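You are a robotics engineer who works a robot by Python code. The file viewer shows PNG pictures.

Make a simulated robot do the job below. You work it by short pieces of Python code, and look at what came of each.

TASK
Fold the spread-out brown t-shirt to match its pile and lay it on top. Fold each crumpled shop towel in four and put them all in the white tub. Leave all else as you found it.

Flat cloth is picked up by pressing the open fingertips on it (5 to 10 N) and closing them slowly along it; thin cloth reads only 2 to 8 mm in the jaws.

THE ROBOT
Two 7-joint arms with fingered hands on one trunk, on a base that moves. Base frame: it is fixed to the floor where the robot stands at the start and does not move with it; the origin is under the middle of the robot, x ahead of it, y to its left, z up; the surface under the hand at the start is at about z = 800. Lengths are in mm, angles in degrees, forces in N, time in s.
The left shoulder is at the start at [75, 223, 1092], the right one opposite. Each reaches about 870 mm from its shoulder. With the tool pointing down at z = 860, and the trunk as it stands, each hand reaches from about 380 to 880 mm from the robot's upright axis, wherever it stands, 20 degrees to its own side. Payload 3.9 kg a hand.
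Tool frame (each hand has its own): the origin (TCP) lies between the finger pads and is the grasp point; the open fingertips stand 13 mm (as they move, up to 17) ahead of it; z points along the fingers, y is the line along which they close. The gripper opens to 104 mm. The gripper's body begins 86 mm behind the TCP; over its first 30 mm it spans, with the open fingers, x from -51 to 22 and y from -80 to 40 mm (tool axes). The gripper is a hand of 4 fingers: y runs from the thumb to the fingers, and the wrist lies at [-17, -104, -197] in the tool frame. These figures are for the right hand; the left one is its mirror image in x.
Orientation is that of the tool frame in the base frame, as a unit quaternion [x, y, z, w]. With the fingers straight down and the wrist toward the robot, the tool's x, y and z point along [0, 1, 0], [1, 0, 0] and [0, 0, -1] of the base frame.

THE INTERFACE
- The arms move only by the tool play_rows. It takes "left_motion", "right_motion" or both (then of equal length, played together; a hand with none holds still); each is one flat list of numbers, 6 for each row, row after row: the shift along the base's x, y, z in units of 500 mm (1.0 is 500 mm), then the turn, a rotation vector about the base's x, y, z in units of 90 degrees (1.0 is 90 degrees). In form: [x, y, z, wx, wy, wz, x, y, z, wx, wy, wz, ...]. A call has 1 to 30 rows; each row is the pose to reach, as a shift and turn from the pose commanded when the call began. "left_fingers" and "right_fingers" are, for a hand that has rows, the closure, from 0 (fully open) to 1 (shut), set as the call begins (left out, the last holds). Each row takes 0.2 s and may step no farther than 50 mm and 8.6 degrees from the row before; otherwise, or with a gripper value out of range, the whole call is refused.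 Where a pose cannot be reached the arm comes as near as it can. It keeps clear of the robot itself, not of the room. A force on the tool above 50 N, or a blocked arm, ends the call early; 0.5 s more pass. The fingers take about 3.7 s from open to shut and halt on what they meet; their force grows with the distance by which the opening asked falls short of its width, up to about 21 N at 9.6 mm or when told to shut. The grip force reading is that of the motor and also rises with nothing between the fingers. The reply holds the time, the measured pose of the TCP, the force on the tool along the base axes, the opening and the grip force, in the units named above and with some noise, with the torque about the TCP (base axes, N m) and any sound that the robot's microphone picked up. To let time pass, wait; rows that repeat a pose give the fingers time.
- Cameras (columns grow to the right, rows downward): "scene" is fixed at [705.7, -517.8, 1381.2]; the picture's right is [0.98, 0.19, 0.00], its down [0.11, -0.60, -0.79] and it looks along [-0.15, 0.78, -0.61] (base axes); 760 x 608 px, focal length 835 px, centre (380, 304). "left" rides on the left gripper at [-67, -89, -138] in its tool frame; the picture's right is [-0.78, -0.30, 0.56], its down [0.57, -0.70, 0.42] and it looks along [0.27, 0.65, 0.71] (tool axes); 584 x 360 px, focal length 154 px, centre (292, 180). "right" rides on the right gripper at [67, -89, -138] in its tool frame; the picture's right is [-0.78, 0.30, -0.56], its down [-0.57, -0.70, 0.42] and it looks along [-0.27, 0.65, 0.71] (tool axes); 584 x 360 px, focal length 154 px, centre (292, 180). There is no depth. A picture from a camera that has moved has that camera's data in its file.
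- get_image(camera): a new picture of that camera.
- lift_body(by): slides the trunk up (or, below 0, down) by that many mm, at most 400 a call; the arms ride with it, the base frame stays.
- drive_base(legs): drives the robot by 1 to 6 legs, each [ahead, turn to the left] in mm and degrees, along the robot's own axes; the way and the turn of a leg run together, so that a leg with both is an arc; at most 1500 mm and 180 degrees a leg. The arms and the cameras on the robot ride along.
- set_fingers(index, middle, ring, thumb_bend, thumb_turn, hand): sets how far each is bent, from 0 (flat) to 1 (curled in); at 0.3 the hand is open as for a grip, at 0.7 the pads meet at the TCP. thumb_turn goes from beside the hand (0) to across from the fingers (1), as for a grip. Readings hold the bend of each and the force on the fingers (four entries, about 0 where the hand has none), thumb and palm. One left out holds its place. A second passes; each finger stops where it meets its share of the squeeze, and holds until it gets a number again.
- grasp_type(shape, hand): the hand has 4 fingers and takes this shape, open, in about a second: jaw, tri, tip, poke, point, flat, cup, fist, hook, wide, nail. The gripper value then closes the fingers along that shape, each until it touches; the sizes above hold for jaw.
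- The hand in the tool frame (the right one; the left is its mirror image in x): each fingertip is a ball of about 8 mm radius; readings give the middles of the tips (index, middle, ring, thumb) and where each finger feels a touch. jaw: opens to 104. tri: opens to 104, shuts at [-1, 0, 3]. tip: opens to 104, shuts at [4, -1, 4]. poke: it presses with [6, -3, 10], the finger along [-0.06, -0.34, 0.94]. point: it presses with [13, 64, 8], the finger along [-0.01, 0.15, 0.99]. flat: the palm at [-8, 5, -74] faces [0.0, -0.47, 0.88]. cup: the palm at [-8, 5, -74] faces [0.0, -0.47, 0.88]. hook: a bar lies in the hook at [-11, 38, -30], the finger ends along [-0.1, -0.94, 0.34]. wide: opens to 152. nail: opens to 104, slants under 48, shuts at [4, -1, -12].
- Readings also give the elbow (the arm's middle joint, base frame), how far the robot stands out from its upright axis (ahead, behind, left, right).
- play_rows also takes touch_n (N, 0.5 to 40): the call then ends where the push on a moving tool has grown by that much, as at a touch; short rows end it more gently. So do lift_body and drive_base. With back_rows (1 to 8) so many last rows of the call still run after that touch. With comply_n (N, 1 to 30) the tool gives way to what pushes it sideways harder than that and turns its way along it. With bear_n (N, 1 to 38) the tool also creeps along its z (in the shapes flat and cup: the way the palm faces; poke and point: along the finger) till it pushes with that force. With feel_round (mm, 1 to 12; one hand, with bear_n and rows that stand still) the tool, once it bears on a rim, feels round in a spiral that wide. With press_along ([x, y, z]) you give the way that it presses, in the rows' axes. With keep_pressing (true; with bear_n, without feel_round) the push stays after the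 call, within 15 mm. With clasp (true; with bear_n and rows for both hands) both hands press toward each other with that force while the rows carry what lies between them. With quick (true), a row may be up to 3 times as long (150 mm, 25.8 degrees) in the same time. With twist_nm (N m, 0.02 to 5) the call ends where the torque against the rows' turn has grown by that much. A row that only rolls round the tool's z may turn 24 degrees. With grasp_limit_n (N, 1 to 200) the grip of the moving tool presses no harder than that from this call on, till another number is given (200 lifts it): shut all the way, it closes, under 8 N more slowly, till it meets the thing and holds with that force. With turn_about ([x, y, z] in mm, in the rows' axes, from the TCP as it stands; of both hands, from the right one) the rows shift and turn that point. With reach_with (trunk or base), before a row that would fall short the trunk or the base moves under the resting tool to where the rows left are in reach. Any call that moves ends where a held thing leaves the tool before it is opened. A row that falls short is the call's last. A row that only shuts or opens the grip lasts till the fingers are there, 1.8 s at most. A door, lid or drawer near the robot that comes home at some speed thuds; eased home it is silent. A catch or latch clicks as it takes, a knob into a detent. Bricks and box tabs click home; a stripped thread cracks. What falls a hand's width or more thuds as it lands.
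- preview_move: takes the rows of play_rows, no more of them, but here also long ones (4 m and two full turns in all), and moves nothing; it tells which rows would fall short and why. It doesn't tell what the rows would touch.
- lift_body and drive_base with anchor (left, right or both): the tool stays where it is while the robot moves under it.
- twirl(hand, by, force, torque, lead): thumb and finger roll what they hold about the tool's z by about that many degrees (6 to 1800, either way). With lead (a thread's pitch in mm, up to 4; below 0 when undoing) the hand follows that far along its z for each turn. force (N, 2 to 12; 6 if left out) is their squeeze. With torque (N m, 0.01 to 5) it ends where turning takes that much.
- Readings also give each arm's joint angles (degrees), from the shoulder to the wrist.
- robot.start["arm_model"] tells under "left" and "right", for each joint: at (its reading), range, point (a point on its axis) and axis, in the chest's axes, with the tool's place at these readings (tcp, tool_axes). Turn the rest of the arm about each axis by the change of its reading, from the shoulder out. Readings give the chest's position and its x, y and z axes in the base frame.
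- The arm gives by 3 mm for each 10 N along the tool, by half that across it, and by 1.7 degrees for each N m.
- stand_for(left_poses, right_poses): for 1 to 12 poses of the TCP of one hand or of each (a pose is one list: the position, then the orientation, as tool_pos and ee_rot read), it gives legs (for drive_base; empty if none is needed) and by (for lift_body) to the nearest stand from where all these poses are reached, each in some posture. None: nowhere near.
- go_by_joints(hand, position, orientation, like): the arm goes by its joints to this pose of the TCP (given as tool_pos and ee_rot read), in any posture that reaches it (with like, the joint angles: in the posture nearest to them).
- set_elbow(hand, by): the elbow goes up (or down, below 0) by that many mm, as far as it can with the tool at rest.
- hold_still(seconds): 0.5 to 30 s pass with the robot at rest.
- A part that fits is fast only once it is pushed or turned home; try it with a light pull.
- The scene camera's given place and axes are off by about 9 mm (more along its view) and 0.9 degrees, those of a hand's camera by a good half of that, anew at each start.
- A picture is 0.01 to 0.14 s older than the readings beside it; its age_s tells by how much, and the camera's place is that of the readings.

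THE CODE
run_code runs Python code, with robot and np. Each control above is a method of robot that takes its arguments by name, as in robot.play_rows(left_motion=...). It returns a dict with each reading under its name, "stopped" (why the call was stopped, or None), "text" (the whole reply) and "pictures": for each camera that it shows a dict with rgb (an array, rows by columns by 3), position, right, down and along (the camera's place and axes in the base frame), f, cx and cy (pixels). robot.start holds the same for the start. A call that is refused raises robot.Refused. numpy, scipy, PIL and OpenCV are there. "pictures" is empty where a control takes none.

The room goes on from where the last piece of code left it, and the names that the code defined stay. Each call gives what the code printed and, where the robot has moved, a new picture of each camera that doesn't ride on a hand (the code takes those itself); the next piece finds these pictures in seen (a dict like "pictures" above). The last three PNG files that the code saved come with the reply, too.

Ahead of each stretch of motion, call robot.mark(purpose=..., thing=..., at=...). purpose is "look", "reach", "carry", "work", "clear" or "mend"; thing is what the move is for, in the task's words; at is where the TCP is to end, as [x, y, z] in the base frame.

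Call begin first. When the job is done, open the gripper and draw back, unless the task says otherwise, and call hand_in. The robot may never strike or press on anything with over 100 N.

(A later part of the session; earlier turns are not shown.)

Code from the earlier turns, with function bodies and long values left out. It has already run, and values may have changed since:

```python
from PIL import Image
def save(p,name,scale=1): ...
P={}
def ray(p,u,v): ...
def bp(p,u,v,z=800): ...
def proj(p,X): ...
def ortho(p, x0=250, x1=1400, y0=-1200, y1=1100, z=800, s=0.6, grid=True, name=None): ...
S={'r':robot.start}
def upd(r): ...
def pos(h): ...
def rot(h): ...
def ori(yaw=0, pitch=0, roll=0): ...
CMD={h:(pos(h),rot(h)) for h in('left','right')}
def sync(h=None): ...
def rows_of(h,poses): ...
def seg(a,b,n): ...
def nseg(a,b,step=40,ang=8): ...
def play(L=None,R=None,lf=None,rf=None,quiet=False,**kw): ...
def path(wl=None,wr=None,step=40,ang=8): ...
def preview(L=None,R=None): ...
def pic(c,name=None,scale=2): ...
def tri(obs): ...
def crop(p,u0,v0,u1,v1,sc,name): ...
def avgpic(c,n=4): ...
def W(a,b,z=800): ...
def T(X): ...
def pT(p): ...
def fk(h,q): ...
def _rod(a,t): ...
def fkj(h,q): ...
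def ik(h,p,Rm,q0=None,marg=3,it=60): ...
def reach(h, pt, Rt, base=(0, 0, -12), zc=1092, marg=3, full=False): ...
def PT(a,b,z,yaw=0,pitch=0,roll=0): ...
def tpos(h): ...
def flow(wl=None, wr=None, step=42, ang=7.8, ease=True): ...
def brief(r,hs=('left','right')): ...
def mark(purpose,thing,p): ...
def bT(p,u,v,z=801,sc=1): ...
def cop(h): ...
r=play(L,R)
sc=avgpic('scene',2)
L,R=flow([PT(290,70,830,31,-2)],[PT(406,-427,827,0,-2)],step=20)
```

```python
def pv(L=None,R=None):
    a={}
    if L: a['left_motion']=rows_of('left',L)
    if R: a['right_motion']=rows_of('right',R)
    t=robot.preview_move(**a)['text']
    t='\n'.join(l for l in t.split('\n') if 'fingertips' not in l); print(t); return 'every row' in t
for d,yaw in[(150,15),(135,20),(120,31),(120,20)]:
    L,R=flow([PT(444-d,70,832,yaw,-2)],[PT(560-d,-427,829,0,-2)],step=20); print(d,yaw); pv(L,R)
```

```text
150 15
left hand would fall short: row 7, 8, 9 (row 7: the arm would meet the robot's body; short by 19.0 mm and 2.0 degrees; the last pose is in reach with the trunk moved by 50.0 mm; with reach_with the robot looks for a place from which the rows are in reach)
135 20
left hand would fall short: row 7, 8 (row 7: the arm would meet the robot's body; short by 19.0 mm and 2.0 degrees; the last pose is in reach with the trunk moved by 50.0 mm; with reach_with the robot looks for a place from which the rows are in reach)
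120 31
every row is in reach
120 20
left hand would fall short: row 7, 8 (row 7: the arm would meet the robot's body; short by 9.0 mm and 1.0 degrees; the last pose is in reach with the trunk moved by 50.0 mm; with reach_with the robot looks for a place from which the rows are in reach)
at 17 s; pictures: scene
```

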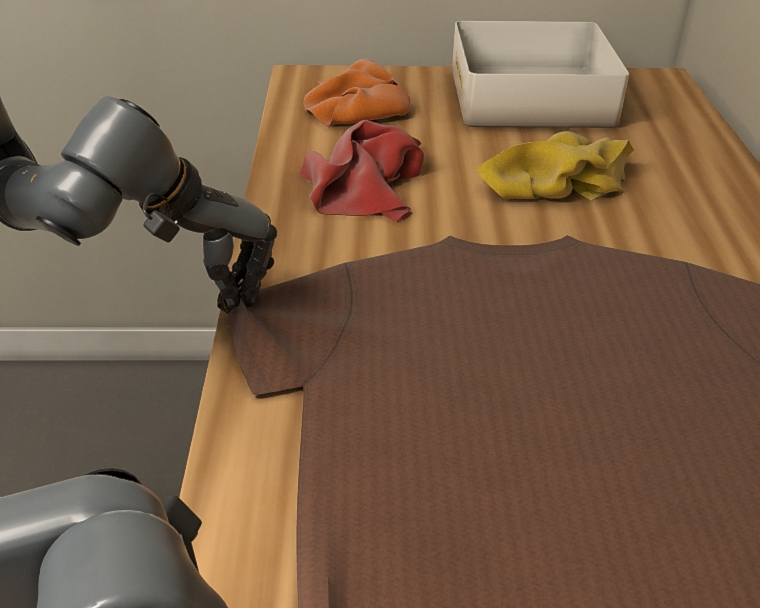

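```python
L,R=flow([PT(324,70,832,31,-2)],[PT(440,-427,829,0,-2)],step=20)
mark('work','brown t-shirt',L[-1])
r=play(L,R)
sc=avgpic('scene',2);pl=avgpic('left',2);pr=avgpic('right',2)
ortho(pT(sc),x0=300,x1=1100,y0=-350,y1=400,s=1.3,name='a.png')
ortho(pT(pr),x0=300,x1=1100,y0=-600,y1=150,s=1.3,name='b.png')
print(r['left_joint angles'])
```

```text
t=19.5 stopped=None
  left: T=[324.1  70.4 828.9] F=[0.5, 0.0, 0.4] w=0.0 gf=21.0 ff=[0.0, 0.0, 0.0, 0.0, 0.1, 0.0] elbowT=[ 32. 283. 903.]
  right: T=[ 439.5 -427.2  824.7] F=[0.3, 0.3, 0.3] w=0.0 gf=20.8 ff=[0.0, 0.1, 0.1, 0.1, 0.0, 0.1] elbowT=[   2. -508. 1080.]
[-21.5, 17.6, -54.4, 137.5, -43.5, -107.2, 77.9]
at 20 s; pictures: scene, a.png, b.png
```

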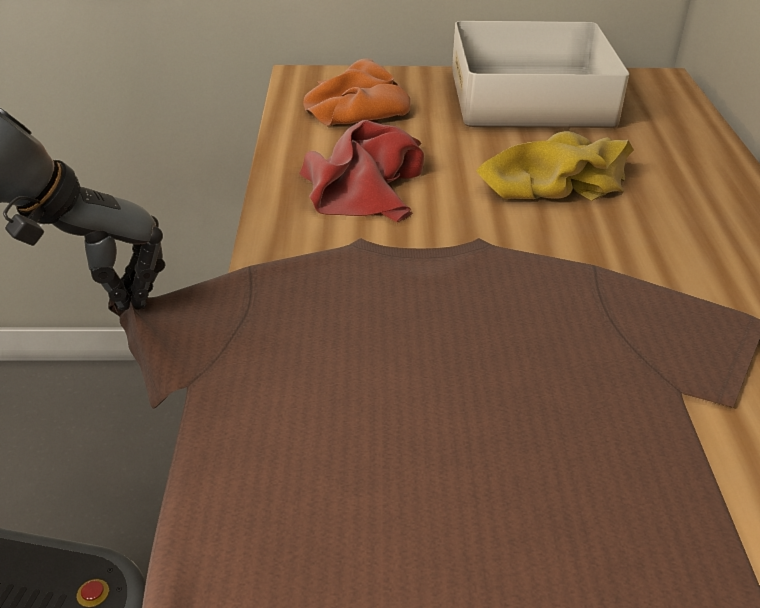

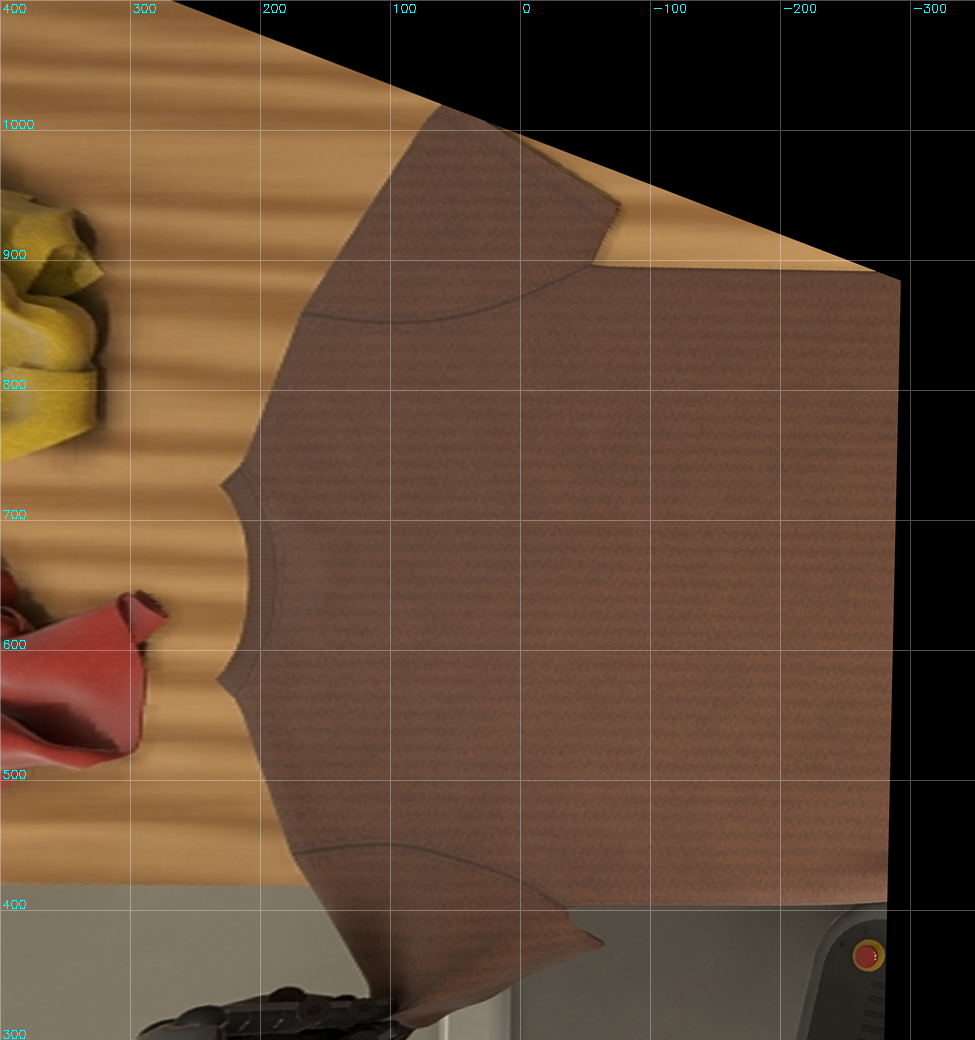

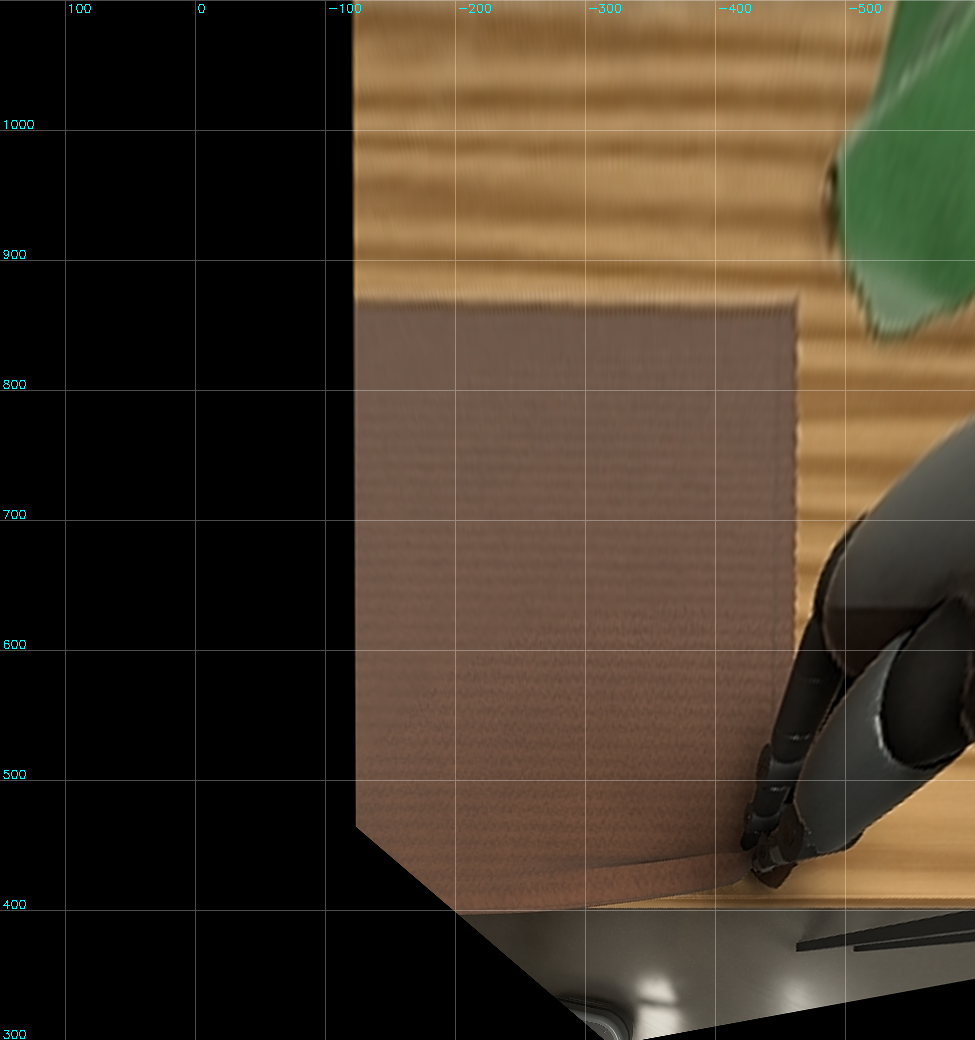

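```python
def play(L=None,R=None,lf=None,rf=None,quiet=False,**kw):
    n=max(len(L or []),len(R or []))
    if L: L=L+[L[-1]]*(n-len(L))
    if R: R=R+[R[-1]]*(n-len(R))
    i=0
    while i<n:
        m=min(30,n-i); a=dict(kw)
        if L: a['left_motion']=rows_of('left',L[i:i+m])
        if R: a['right_motion']=rows_of('right',R[i:i+m])
        if i==0:
            if lf is not None and L: a['left_fingers']=lf
            if rf is not None and R: a['right_fingers']=rf
        r=upd(robot.play_rows(**a))
        for h,Q in(('left',L),('right',R)):
            if Q:
                CMD[h]=(np.asarray(Q[i+m-1][0],float),Q[i+m-1][1])
                err=np.linalg.norm(pos(h)-CMD[h][0]); ae=np.degrees((rot(h)*CMD[h][1].inv()).magnitude())
                if 'bear_n' in kw:
                    CMD[h]=(pos(h)-np.array([0,0,0.4*max(0,r[h+'_ft_force'][2])]),CMD[h][1])
                elif r['stopped'] or 'comply_n' in kw or err>8 or ((err>1.8 or ae>1) and np.linalg.norm(r[h+'_ft_force'])<2.5): sync(h)
        i+=m
        if r['stopped']: break
    if not quiet: brief(r,[h for h,Q in(('left',L),('right',R)) if Q])
    return r
sync()
wl=[PT(400,70,920,24,-2),PT(507,70,958,5,-8),PT(600,70,925,-12,-20)]
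wr=[PT(465,-427,860,0,-6),PT(503,-429,872,0,-14),PT(530,-430,860,0,-22)]
L,R=flow(wl+[PT(672,70,828,-25,-30)],wr+[PT(550,-430,826,0,-30)],step=30,ang=6)
ok=pv(L,R)
if ok:
    mark('work','brown t-shirt',PT(672,70,828))
    L,R=flow(wl,wr,step=30,ang=6); r=play(L,R)
    save(avgpic('left',2),'a.png',2);save(avgpic('right',2),'b.png',2)
```

```text
left hand would fall short: row 1, 2, 3, 4, 5, 6, 7, 8, 9, 10, 11, 12 (row 1: the arm would meet the robot's body; short by 14.0 mm and 1.0 degrees; another posture of the arm reaches the last pose; with reach_with the robot looks for a place from which the rows are in reach)
at 23 s; pictures: scene
```

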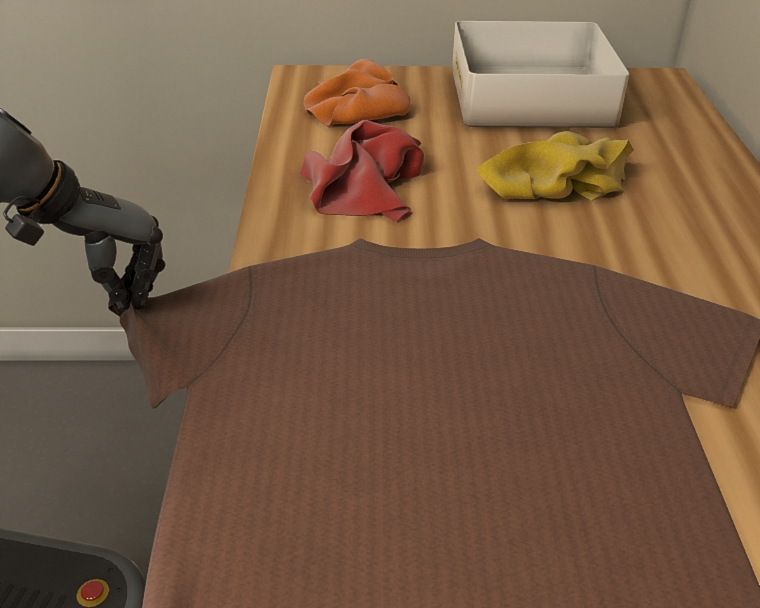

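```python
opts={
'a':[PT(410,70,880,33,0),PT(507,70,935,25,-2),PT(600,70,915,0,-15)],
'b':[PT(420,70,870,31,0),PT(520,70,925,15,-2),PT(610,70,905,-8,-15)],
'c':[PT(410,70,890,36,3),PT(507,70,945,25,2),PT(600,70,920,5,-10)],
}
for k,w in opts.items():
    L,R=flow(w+[PT(672,70,828,-20,-30)],wr+[PT(550,-430,826,0,-30)],step=30,ang=6); print(k); pv(L,R)
```

```text
a
every row is in reach
b
every row is in reach
c
every row is in reach
at 27 s; pictures: scene
```

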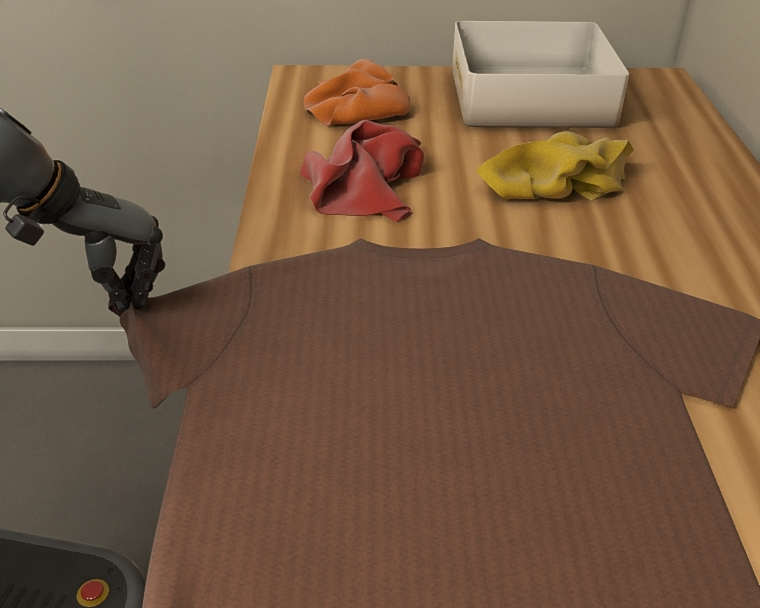

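```python
mark('work','brown t-shirt',PT(672,70,828))
L,R=flow(opts['c'],wr,step=30,ang=6); r=play(L,R)
save(avgpic('left',2),'a.png',2);save(avgpic('right',2),'b.png',2)
```

```text
t=29.8 stopped=None
  left: T=[599.9  69.5 919.8] F=[0.0, 0.2, -0.3] w=0.0 gf=21.1 ff=[0.0, 0.0, 0.1, 0.0, 0.0, 0.0] elbowT=[280. 216. 929.]
  right: T=[ 530.  -430.   859.6] F=[0.6, 0.4, 0.1] w=0.0 gf=20.7 ff=[0.0, 0.1, 0.0, 0.0, 0.0, 0.0] elbowT=[ 155. -478. 1073.]
at 31 s; pictures: scene, a.png, b.png
```

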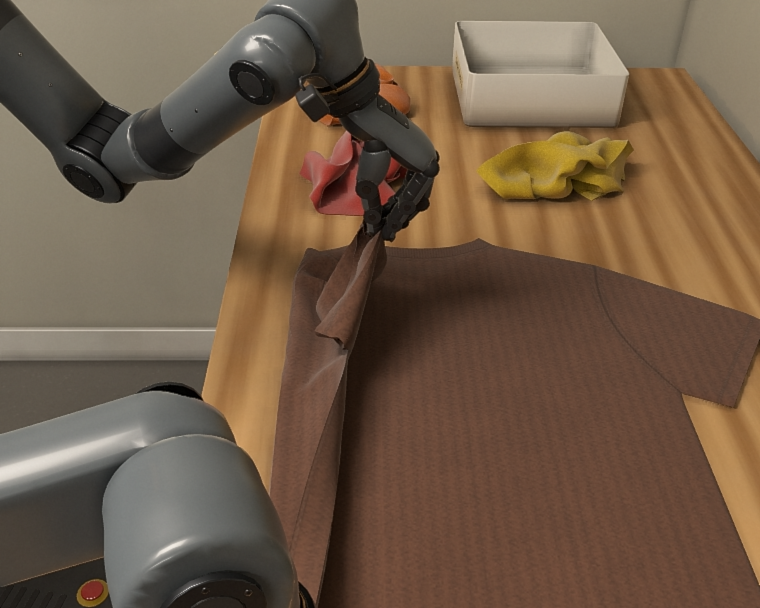

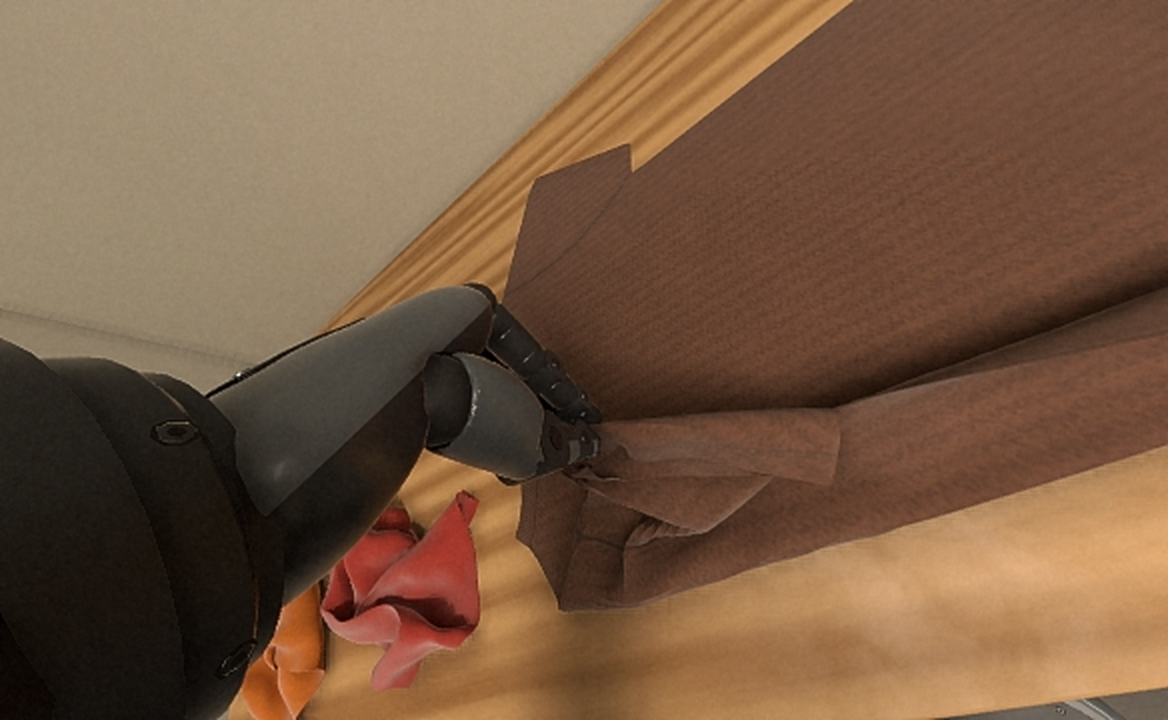

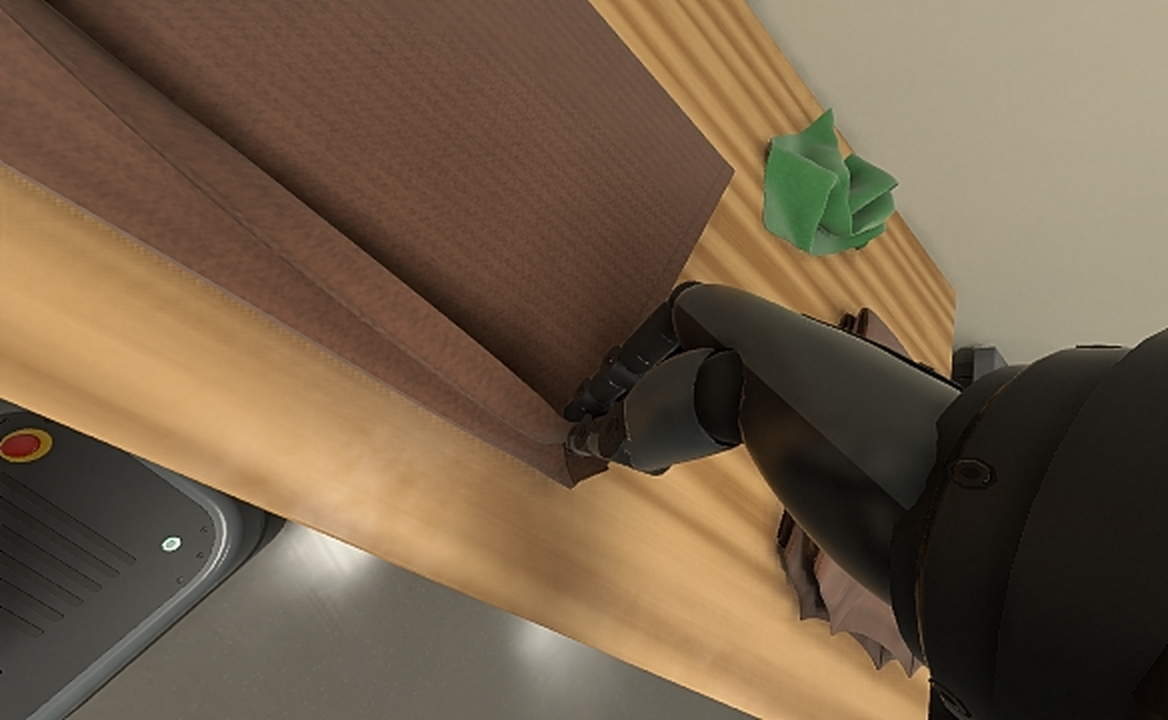

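```python
def multi(name,cams=('scene','left','right'),x0=400,x1=1050,y0=-520,y1=330,z=803,s=1.0,n=2,fresh=True):
    ims=[ortho(pT(avgpic(c,n) if fresh else P[c]),x0=x0,x1=x1,y0=y0,y1=y1,z=z,s=s) for c in cams]
    Image.fromarray(np.vstack(ims) if ims[0].shape[1]>ims[0].shape[0] else np.hstack(ims)).save(name)
multi('a.png',x0=400,x1=780,s=1.3,z=806)
```

```text
at 35 s; pictures: a.png
```

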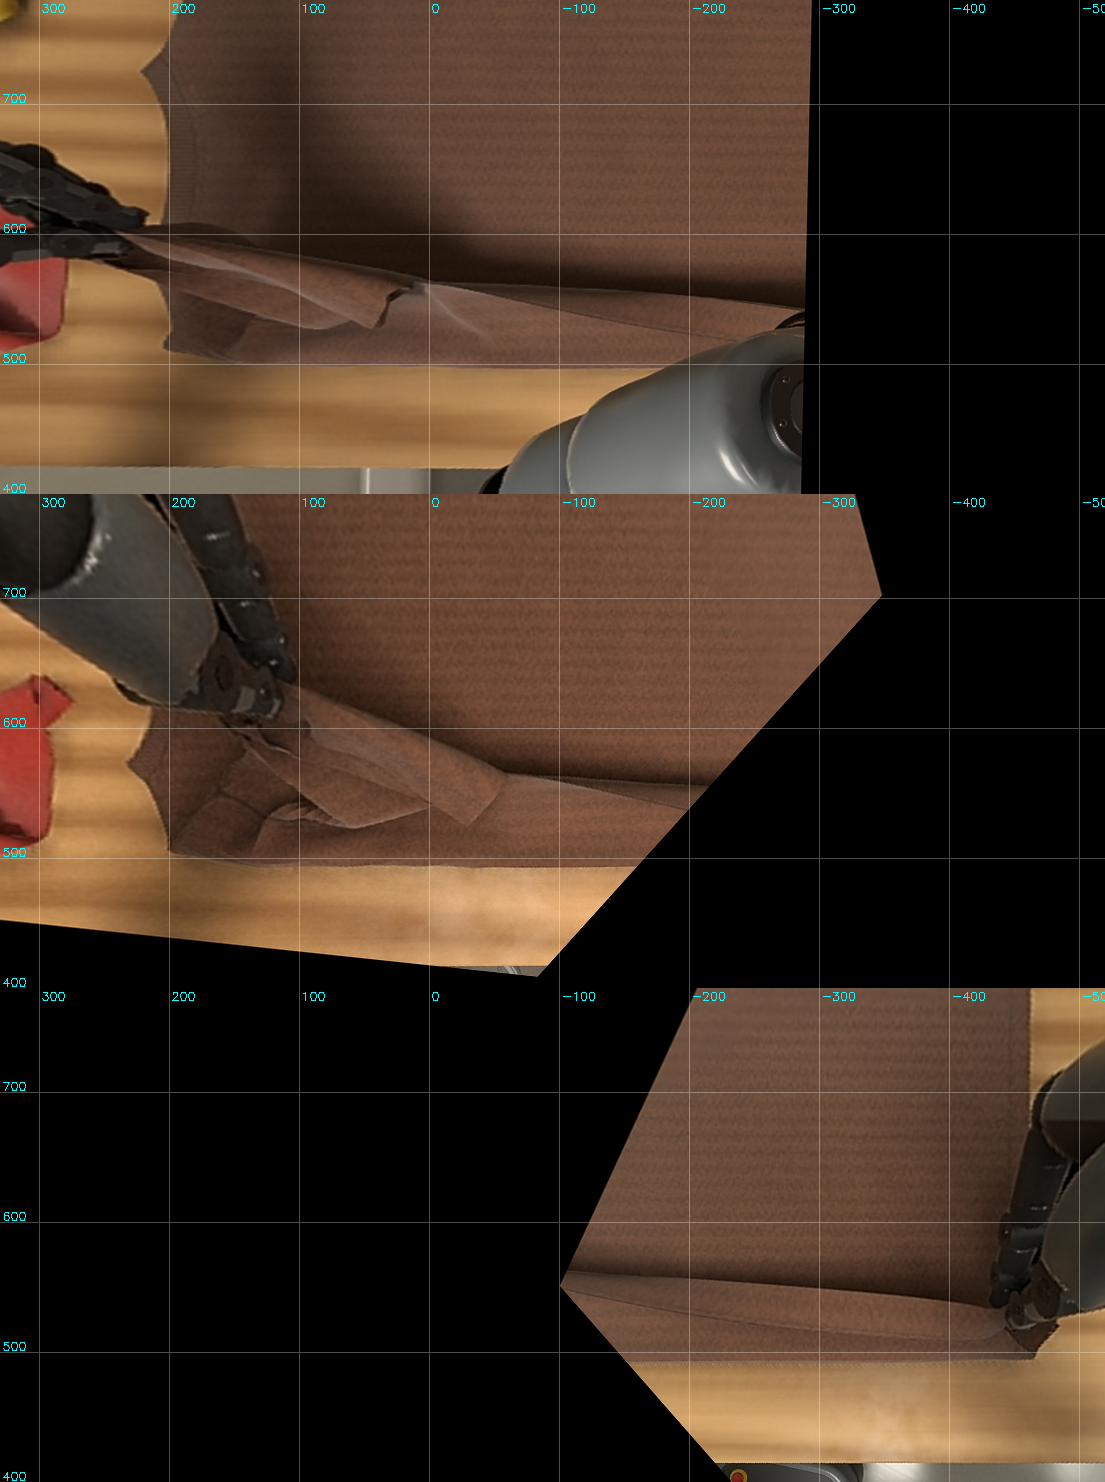

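```python
L,R=flow([PT(660,68,880,-15,-24),PT(692,66,828,-31,-35)],[PT(552,-432,848,0,-30),PT(566,-433,824,0,-38)],step=25,ang=6)
if pv(L,R):
    r=play(L,R)
    multi('a.png',x0=420,x1=800,s=1.3,z=806)
    save(P['left'],'b.png',2);save(P['right'],'c.png',2)
```

```text
every row is in reach
t=39.9 stopped=None
  left: T=[691.4  64.9 828.2] F=[-0.2, -0.2, 0.1] w=0.0 gf=20.5 ff=[0.0, 0.0, 0.1, 0.1, 0.0, 0.0] elbowT=[ 387.  163. 1048.]
  right: T=[ 565.6 -432.6  824.3] F=[1.0, 0.1, 0.3] w=0.0 gf=21.5 ff=[0.0, 0.0, 0.1, 0.0, 0.0, 0.0] elbowT=[ 256. -400. 1083.]
at 41 s; pictures: scene, a.png, b.png, c.png
```

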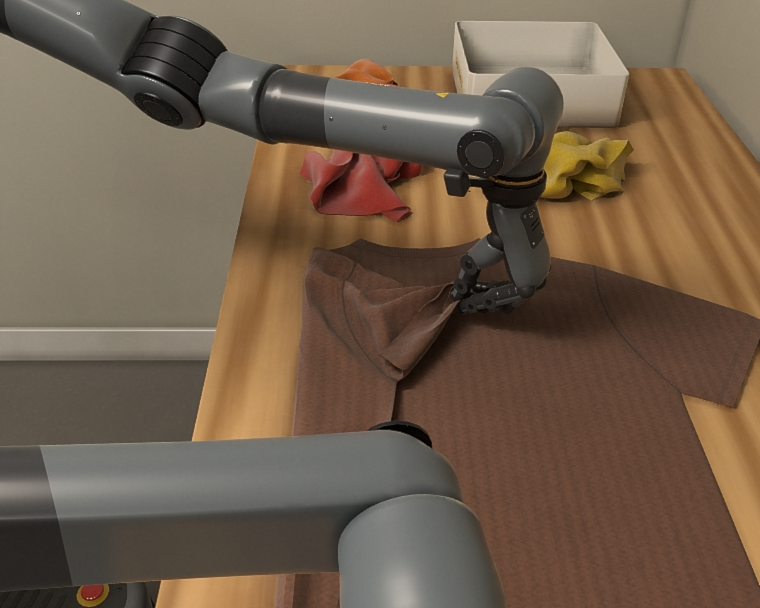

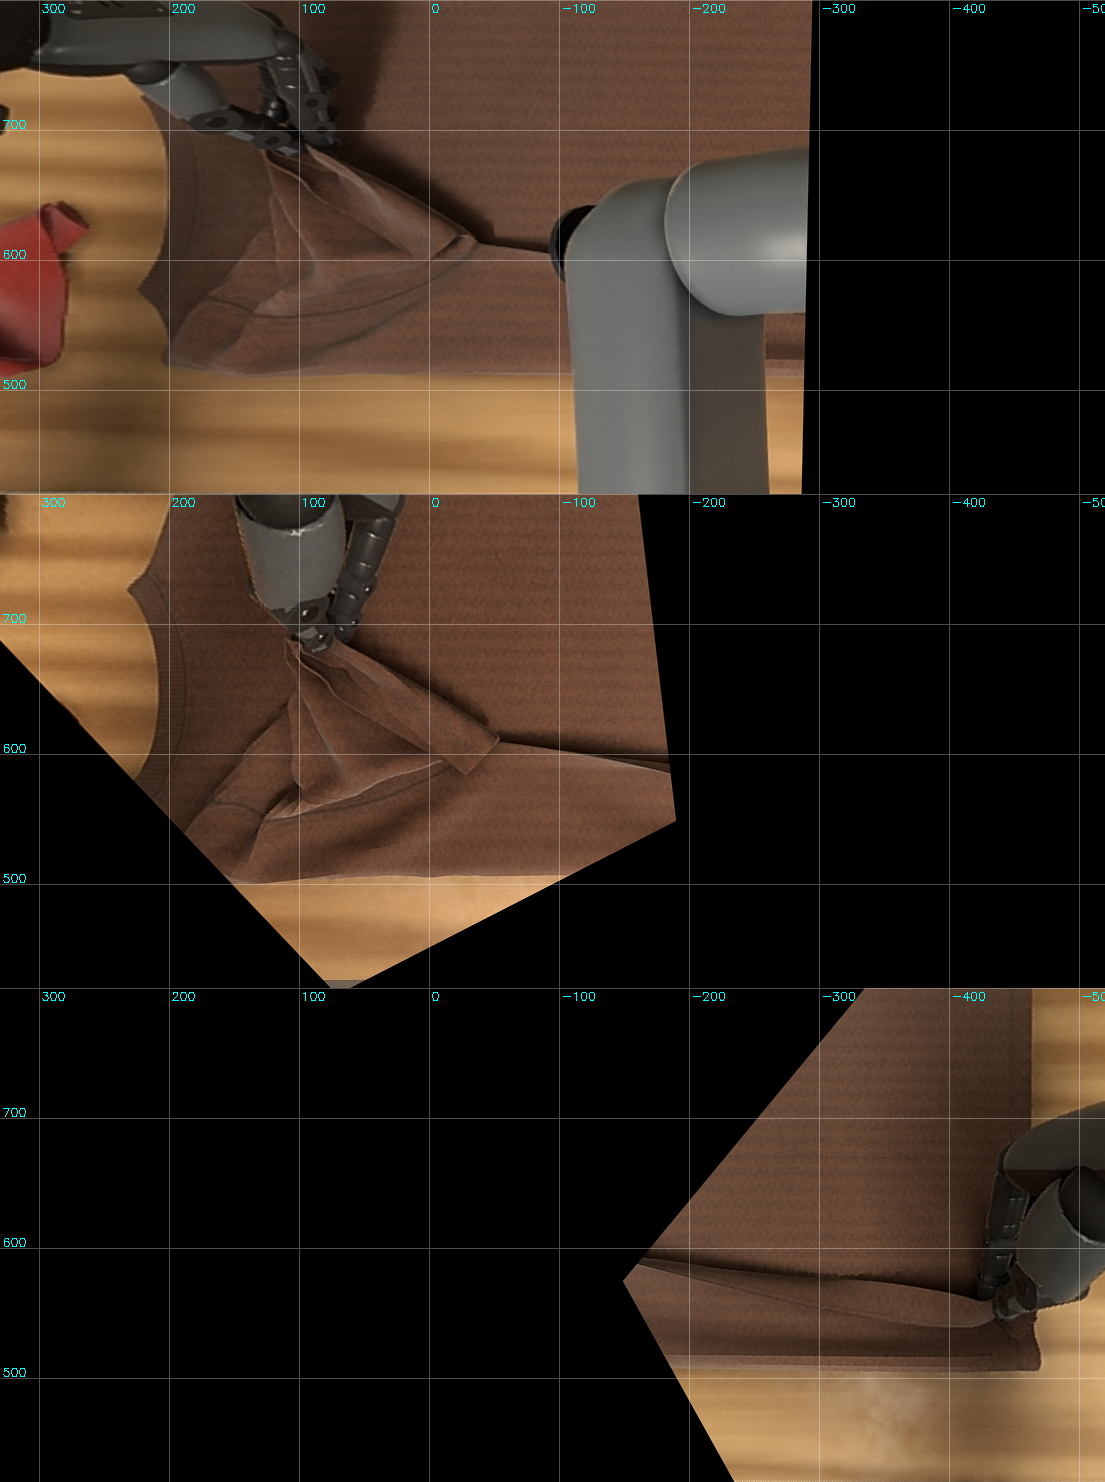

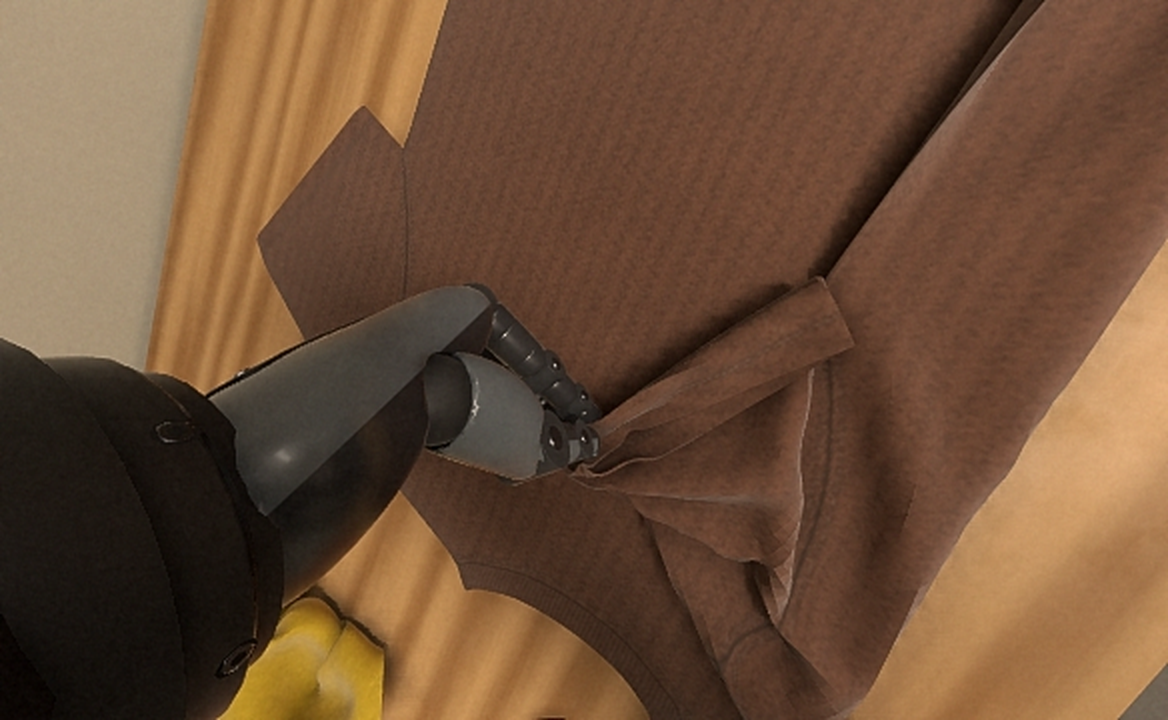

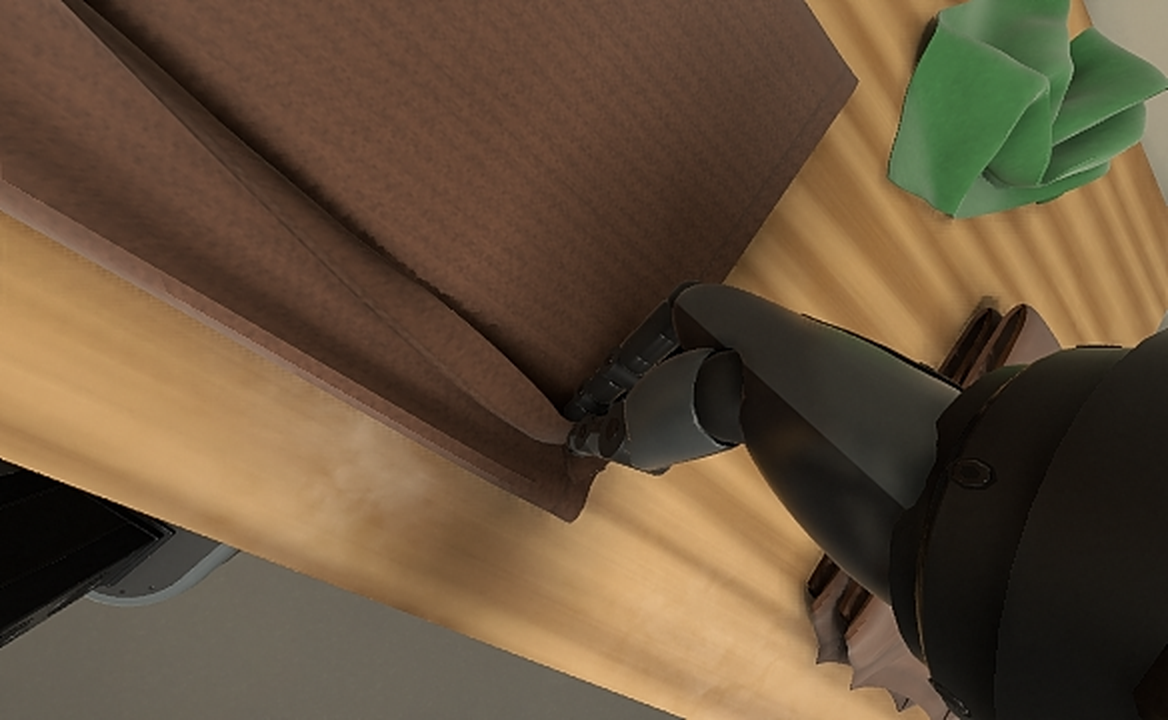

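```python
mark('clear','brown t-shirt',PT(740,40,860))
L=seg(CMD['left'],PT(700,62,829,-31,-30),5); R=seg(CMD['right'],PT(578,-433,827,0,-30),5)
r=play(L,R,lf=0.68,rf=0.68)
save(avgpic('left',2),'b.png',2);save(avgpic('right',2),'c.png',2)
```

```text
t=42.4 stopped=None
  left: T=[699.6  62.  828.7] F=[-0.1, -0.1, 0.1] w=34.1 gf=0.1 ff=[0.1, 0.0, 0.0, 0.0, 0.0, 0.1] elbowT=[ 381.  175. 1032.]
  right: T=[ 578.  -433.3  826.8] F=[0.6, 0.2, 0.2] w=33.8 gf=0.0 ff=[0.1, 0.0, 0.1, 0.0, 0.0, 0.0] elbowT=[ 235. -421. 1075.]
at 43 s; pictures: scene, b.png, c.png
```

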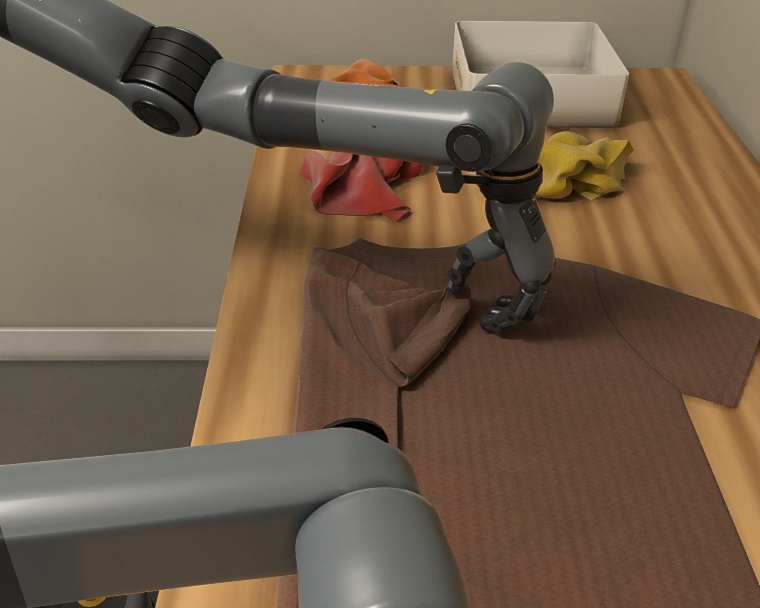

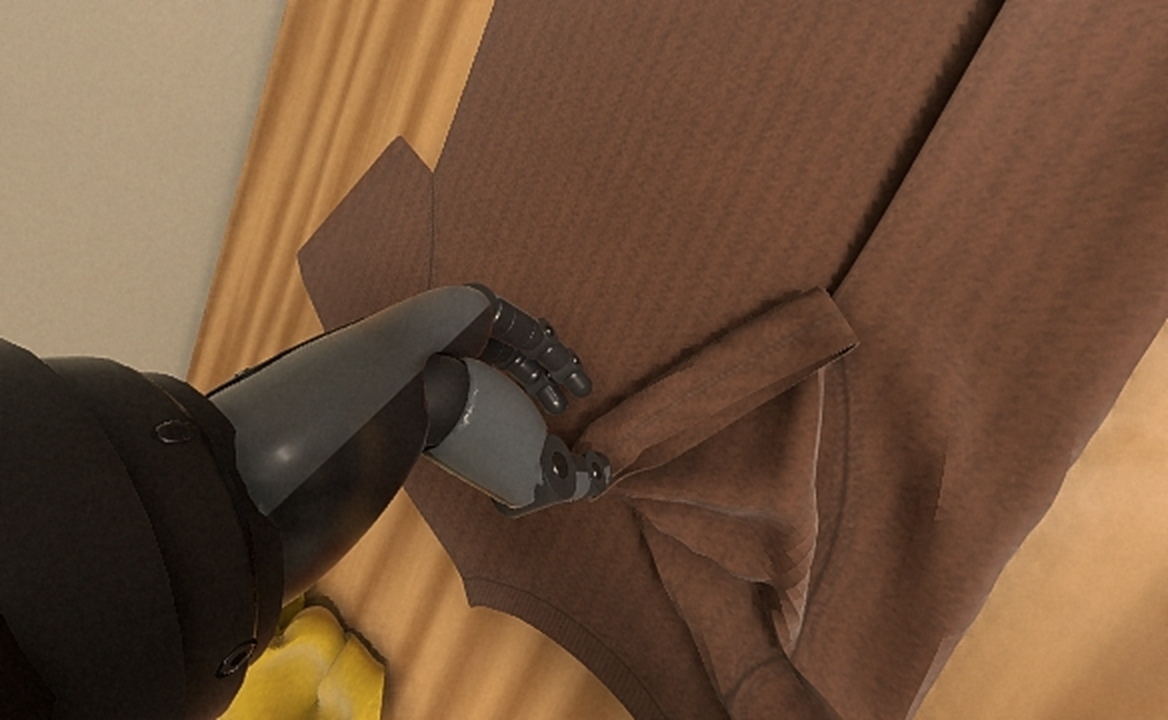

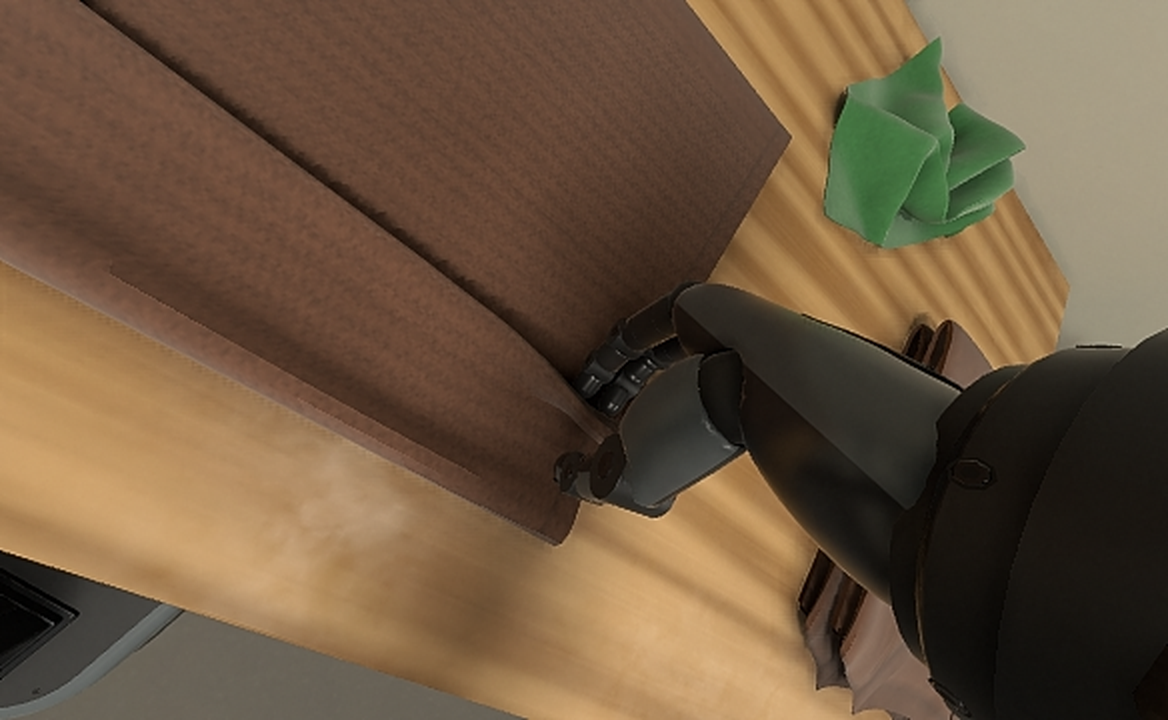

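```python
def tips(h): return np.round(T(rot(h).apply(np.array(S['r'][h+'_fingertips']))+pos(h)),0)
print(tips('left'),tips('right'))
pl=P['left']
for uv in[(612,478),(858,343),(575,440),(820,288)]: print(bT(pl,*uv,z=814,sc=2))
hd=np.array([np.cos(np.radians(-31)),np.sin(np.radians(-31))])
c0=np.array([680,60])
w1=PT(*(c0),828,-31,-5); w2=PT(*(c0+hd*12),822,-31,8); w3=PT(*(c0+hd*80),821,-31,10); w4=PT(*(c0+hd*100),870,-20,8)
L,R=flow([w1,w2,w3,w4],[PT(598,-433,827,0,-18),PT(618,-433,829,0,-8),PT(660,-433,842,0,-2),PT(680,-433,870,0,0)],step=20,ang=7)
if pv(L,R):
    r=play(L,R)
    multi('a.png',x0=420,x1=800,s=1.3,z=806)
    save(P['left'],'b.png',2);save(P['right'],'c.png',2)
```

```text
[[712.  44. 813.]
 [722.  61. 813.]
 [734.  78. 816.]
 [679.  74. 839.]] [[ 597. -425.  810.]
 [ 597. -445.  812.]
 [ 599. -466.  813.]
 [ 554. -433.  838.]]
[672.2  88.2 814. ]
[596.4 -31.6 814. ]
[702.2  79.4 814. ]
[621.  -50.3 814. ]
every row is in reach
t=45.7 stopped=None
  left: T=[765.3   8.6 870. ] F=[0.2, 0.1, 0.3] w=34.1 gf=0.0 ff=[0.0, 0.0, 0.0, 0.0, 0.0, 0.0] elbowT=[331. 190. 969.]
  right: T=[ 680.  -433.7  869.8] F=[0.3, -0.1, -0.2] w=33.8 gf=0.1 ff=[0.0, 0.0, 0.0, 0.1, 0.1, 0.0] elbowT=[ 224. -428. 1068.]
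at 46 s; pictures: scene, a.png, b.png, c.png
```

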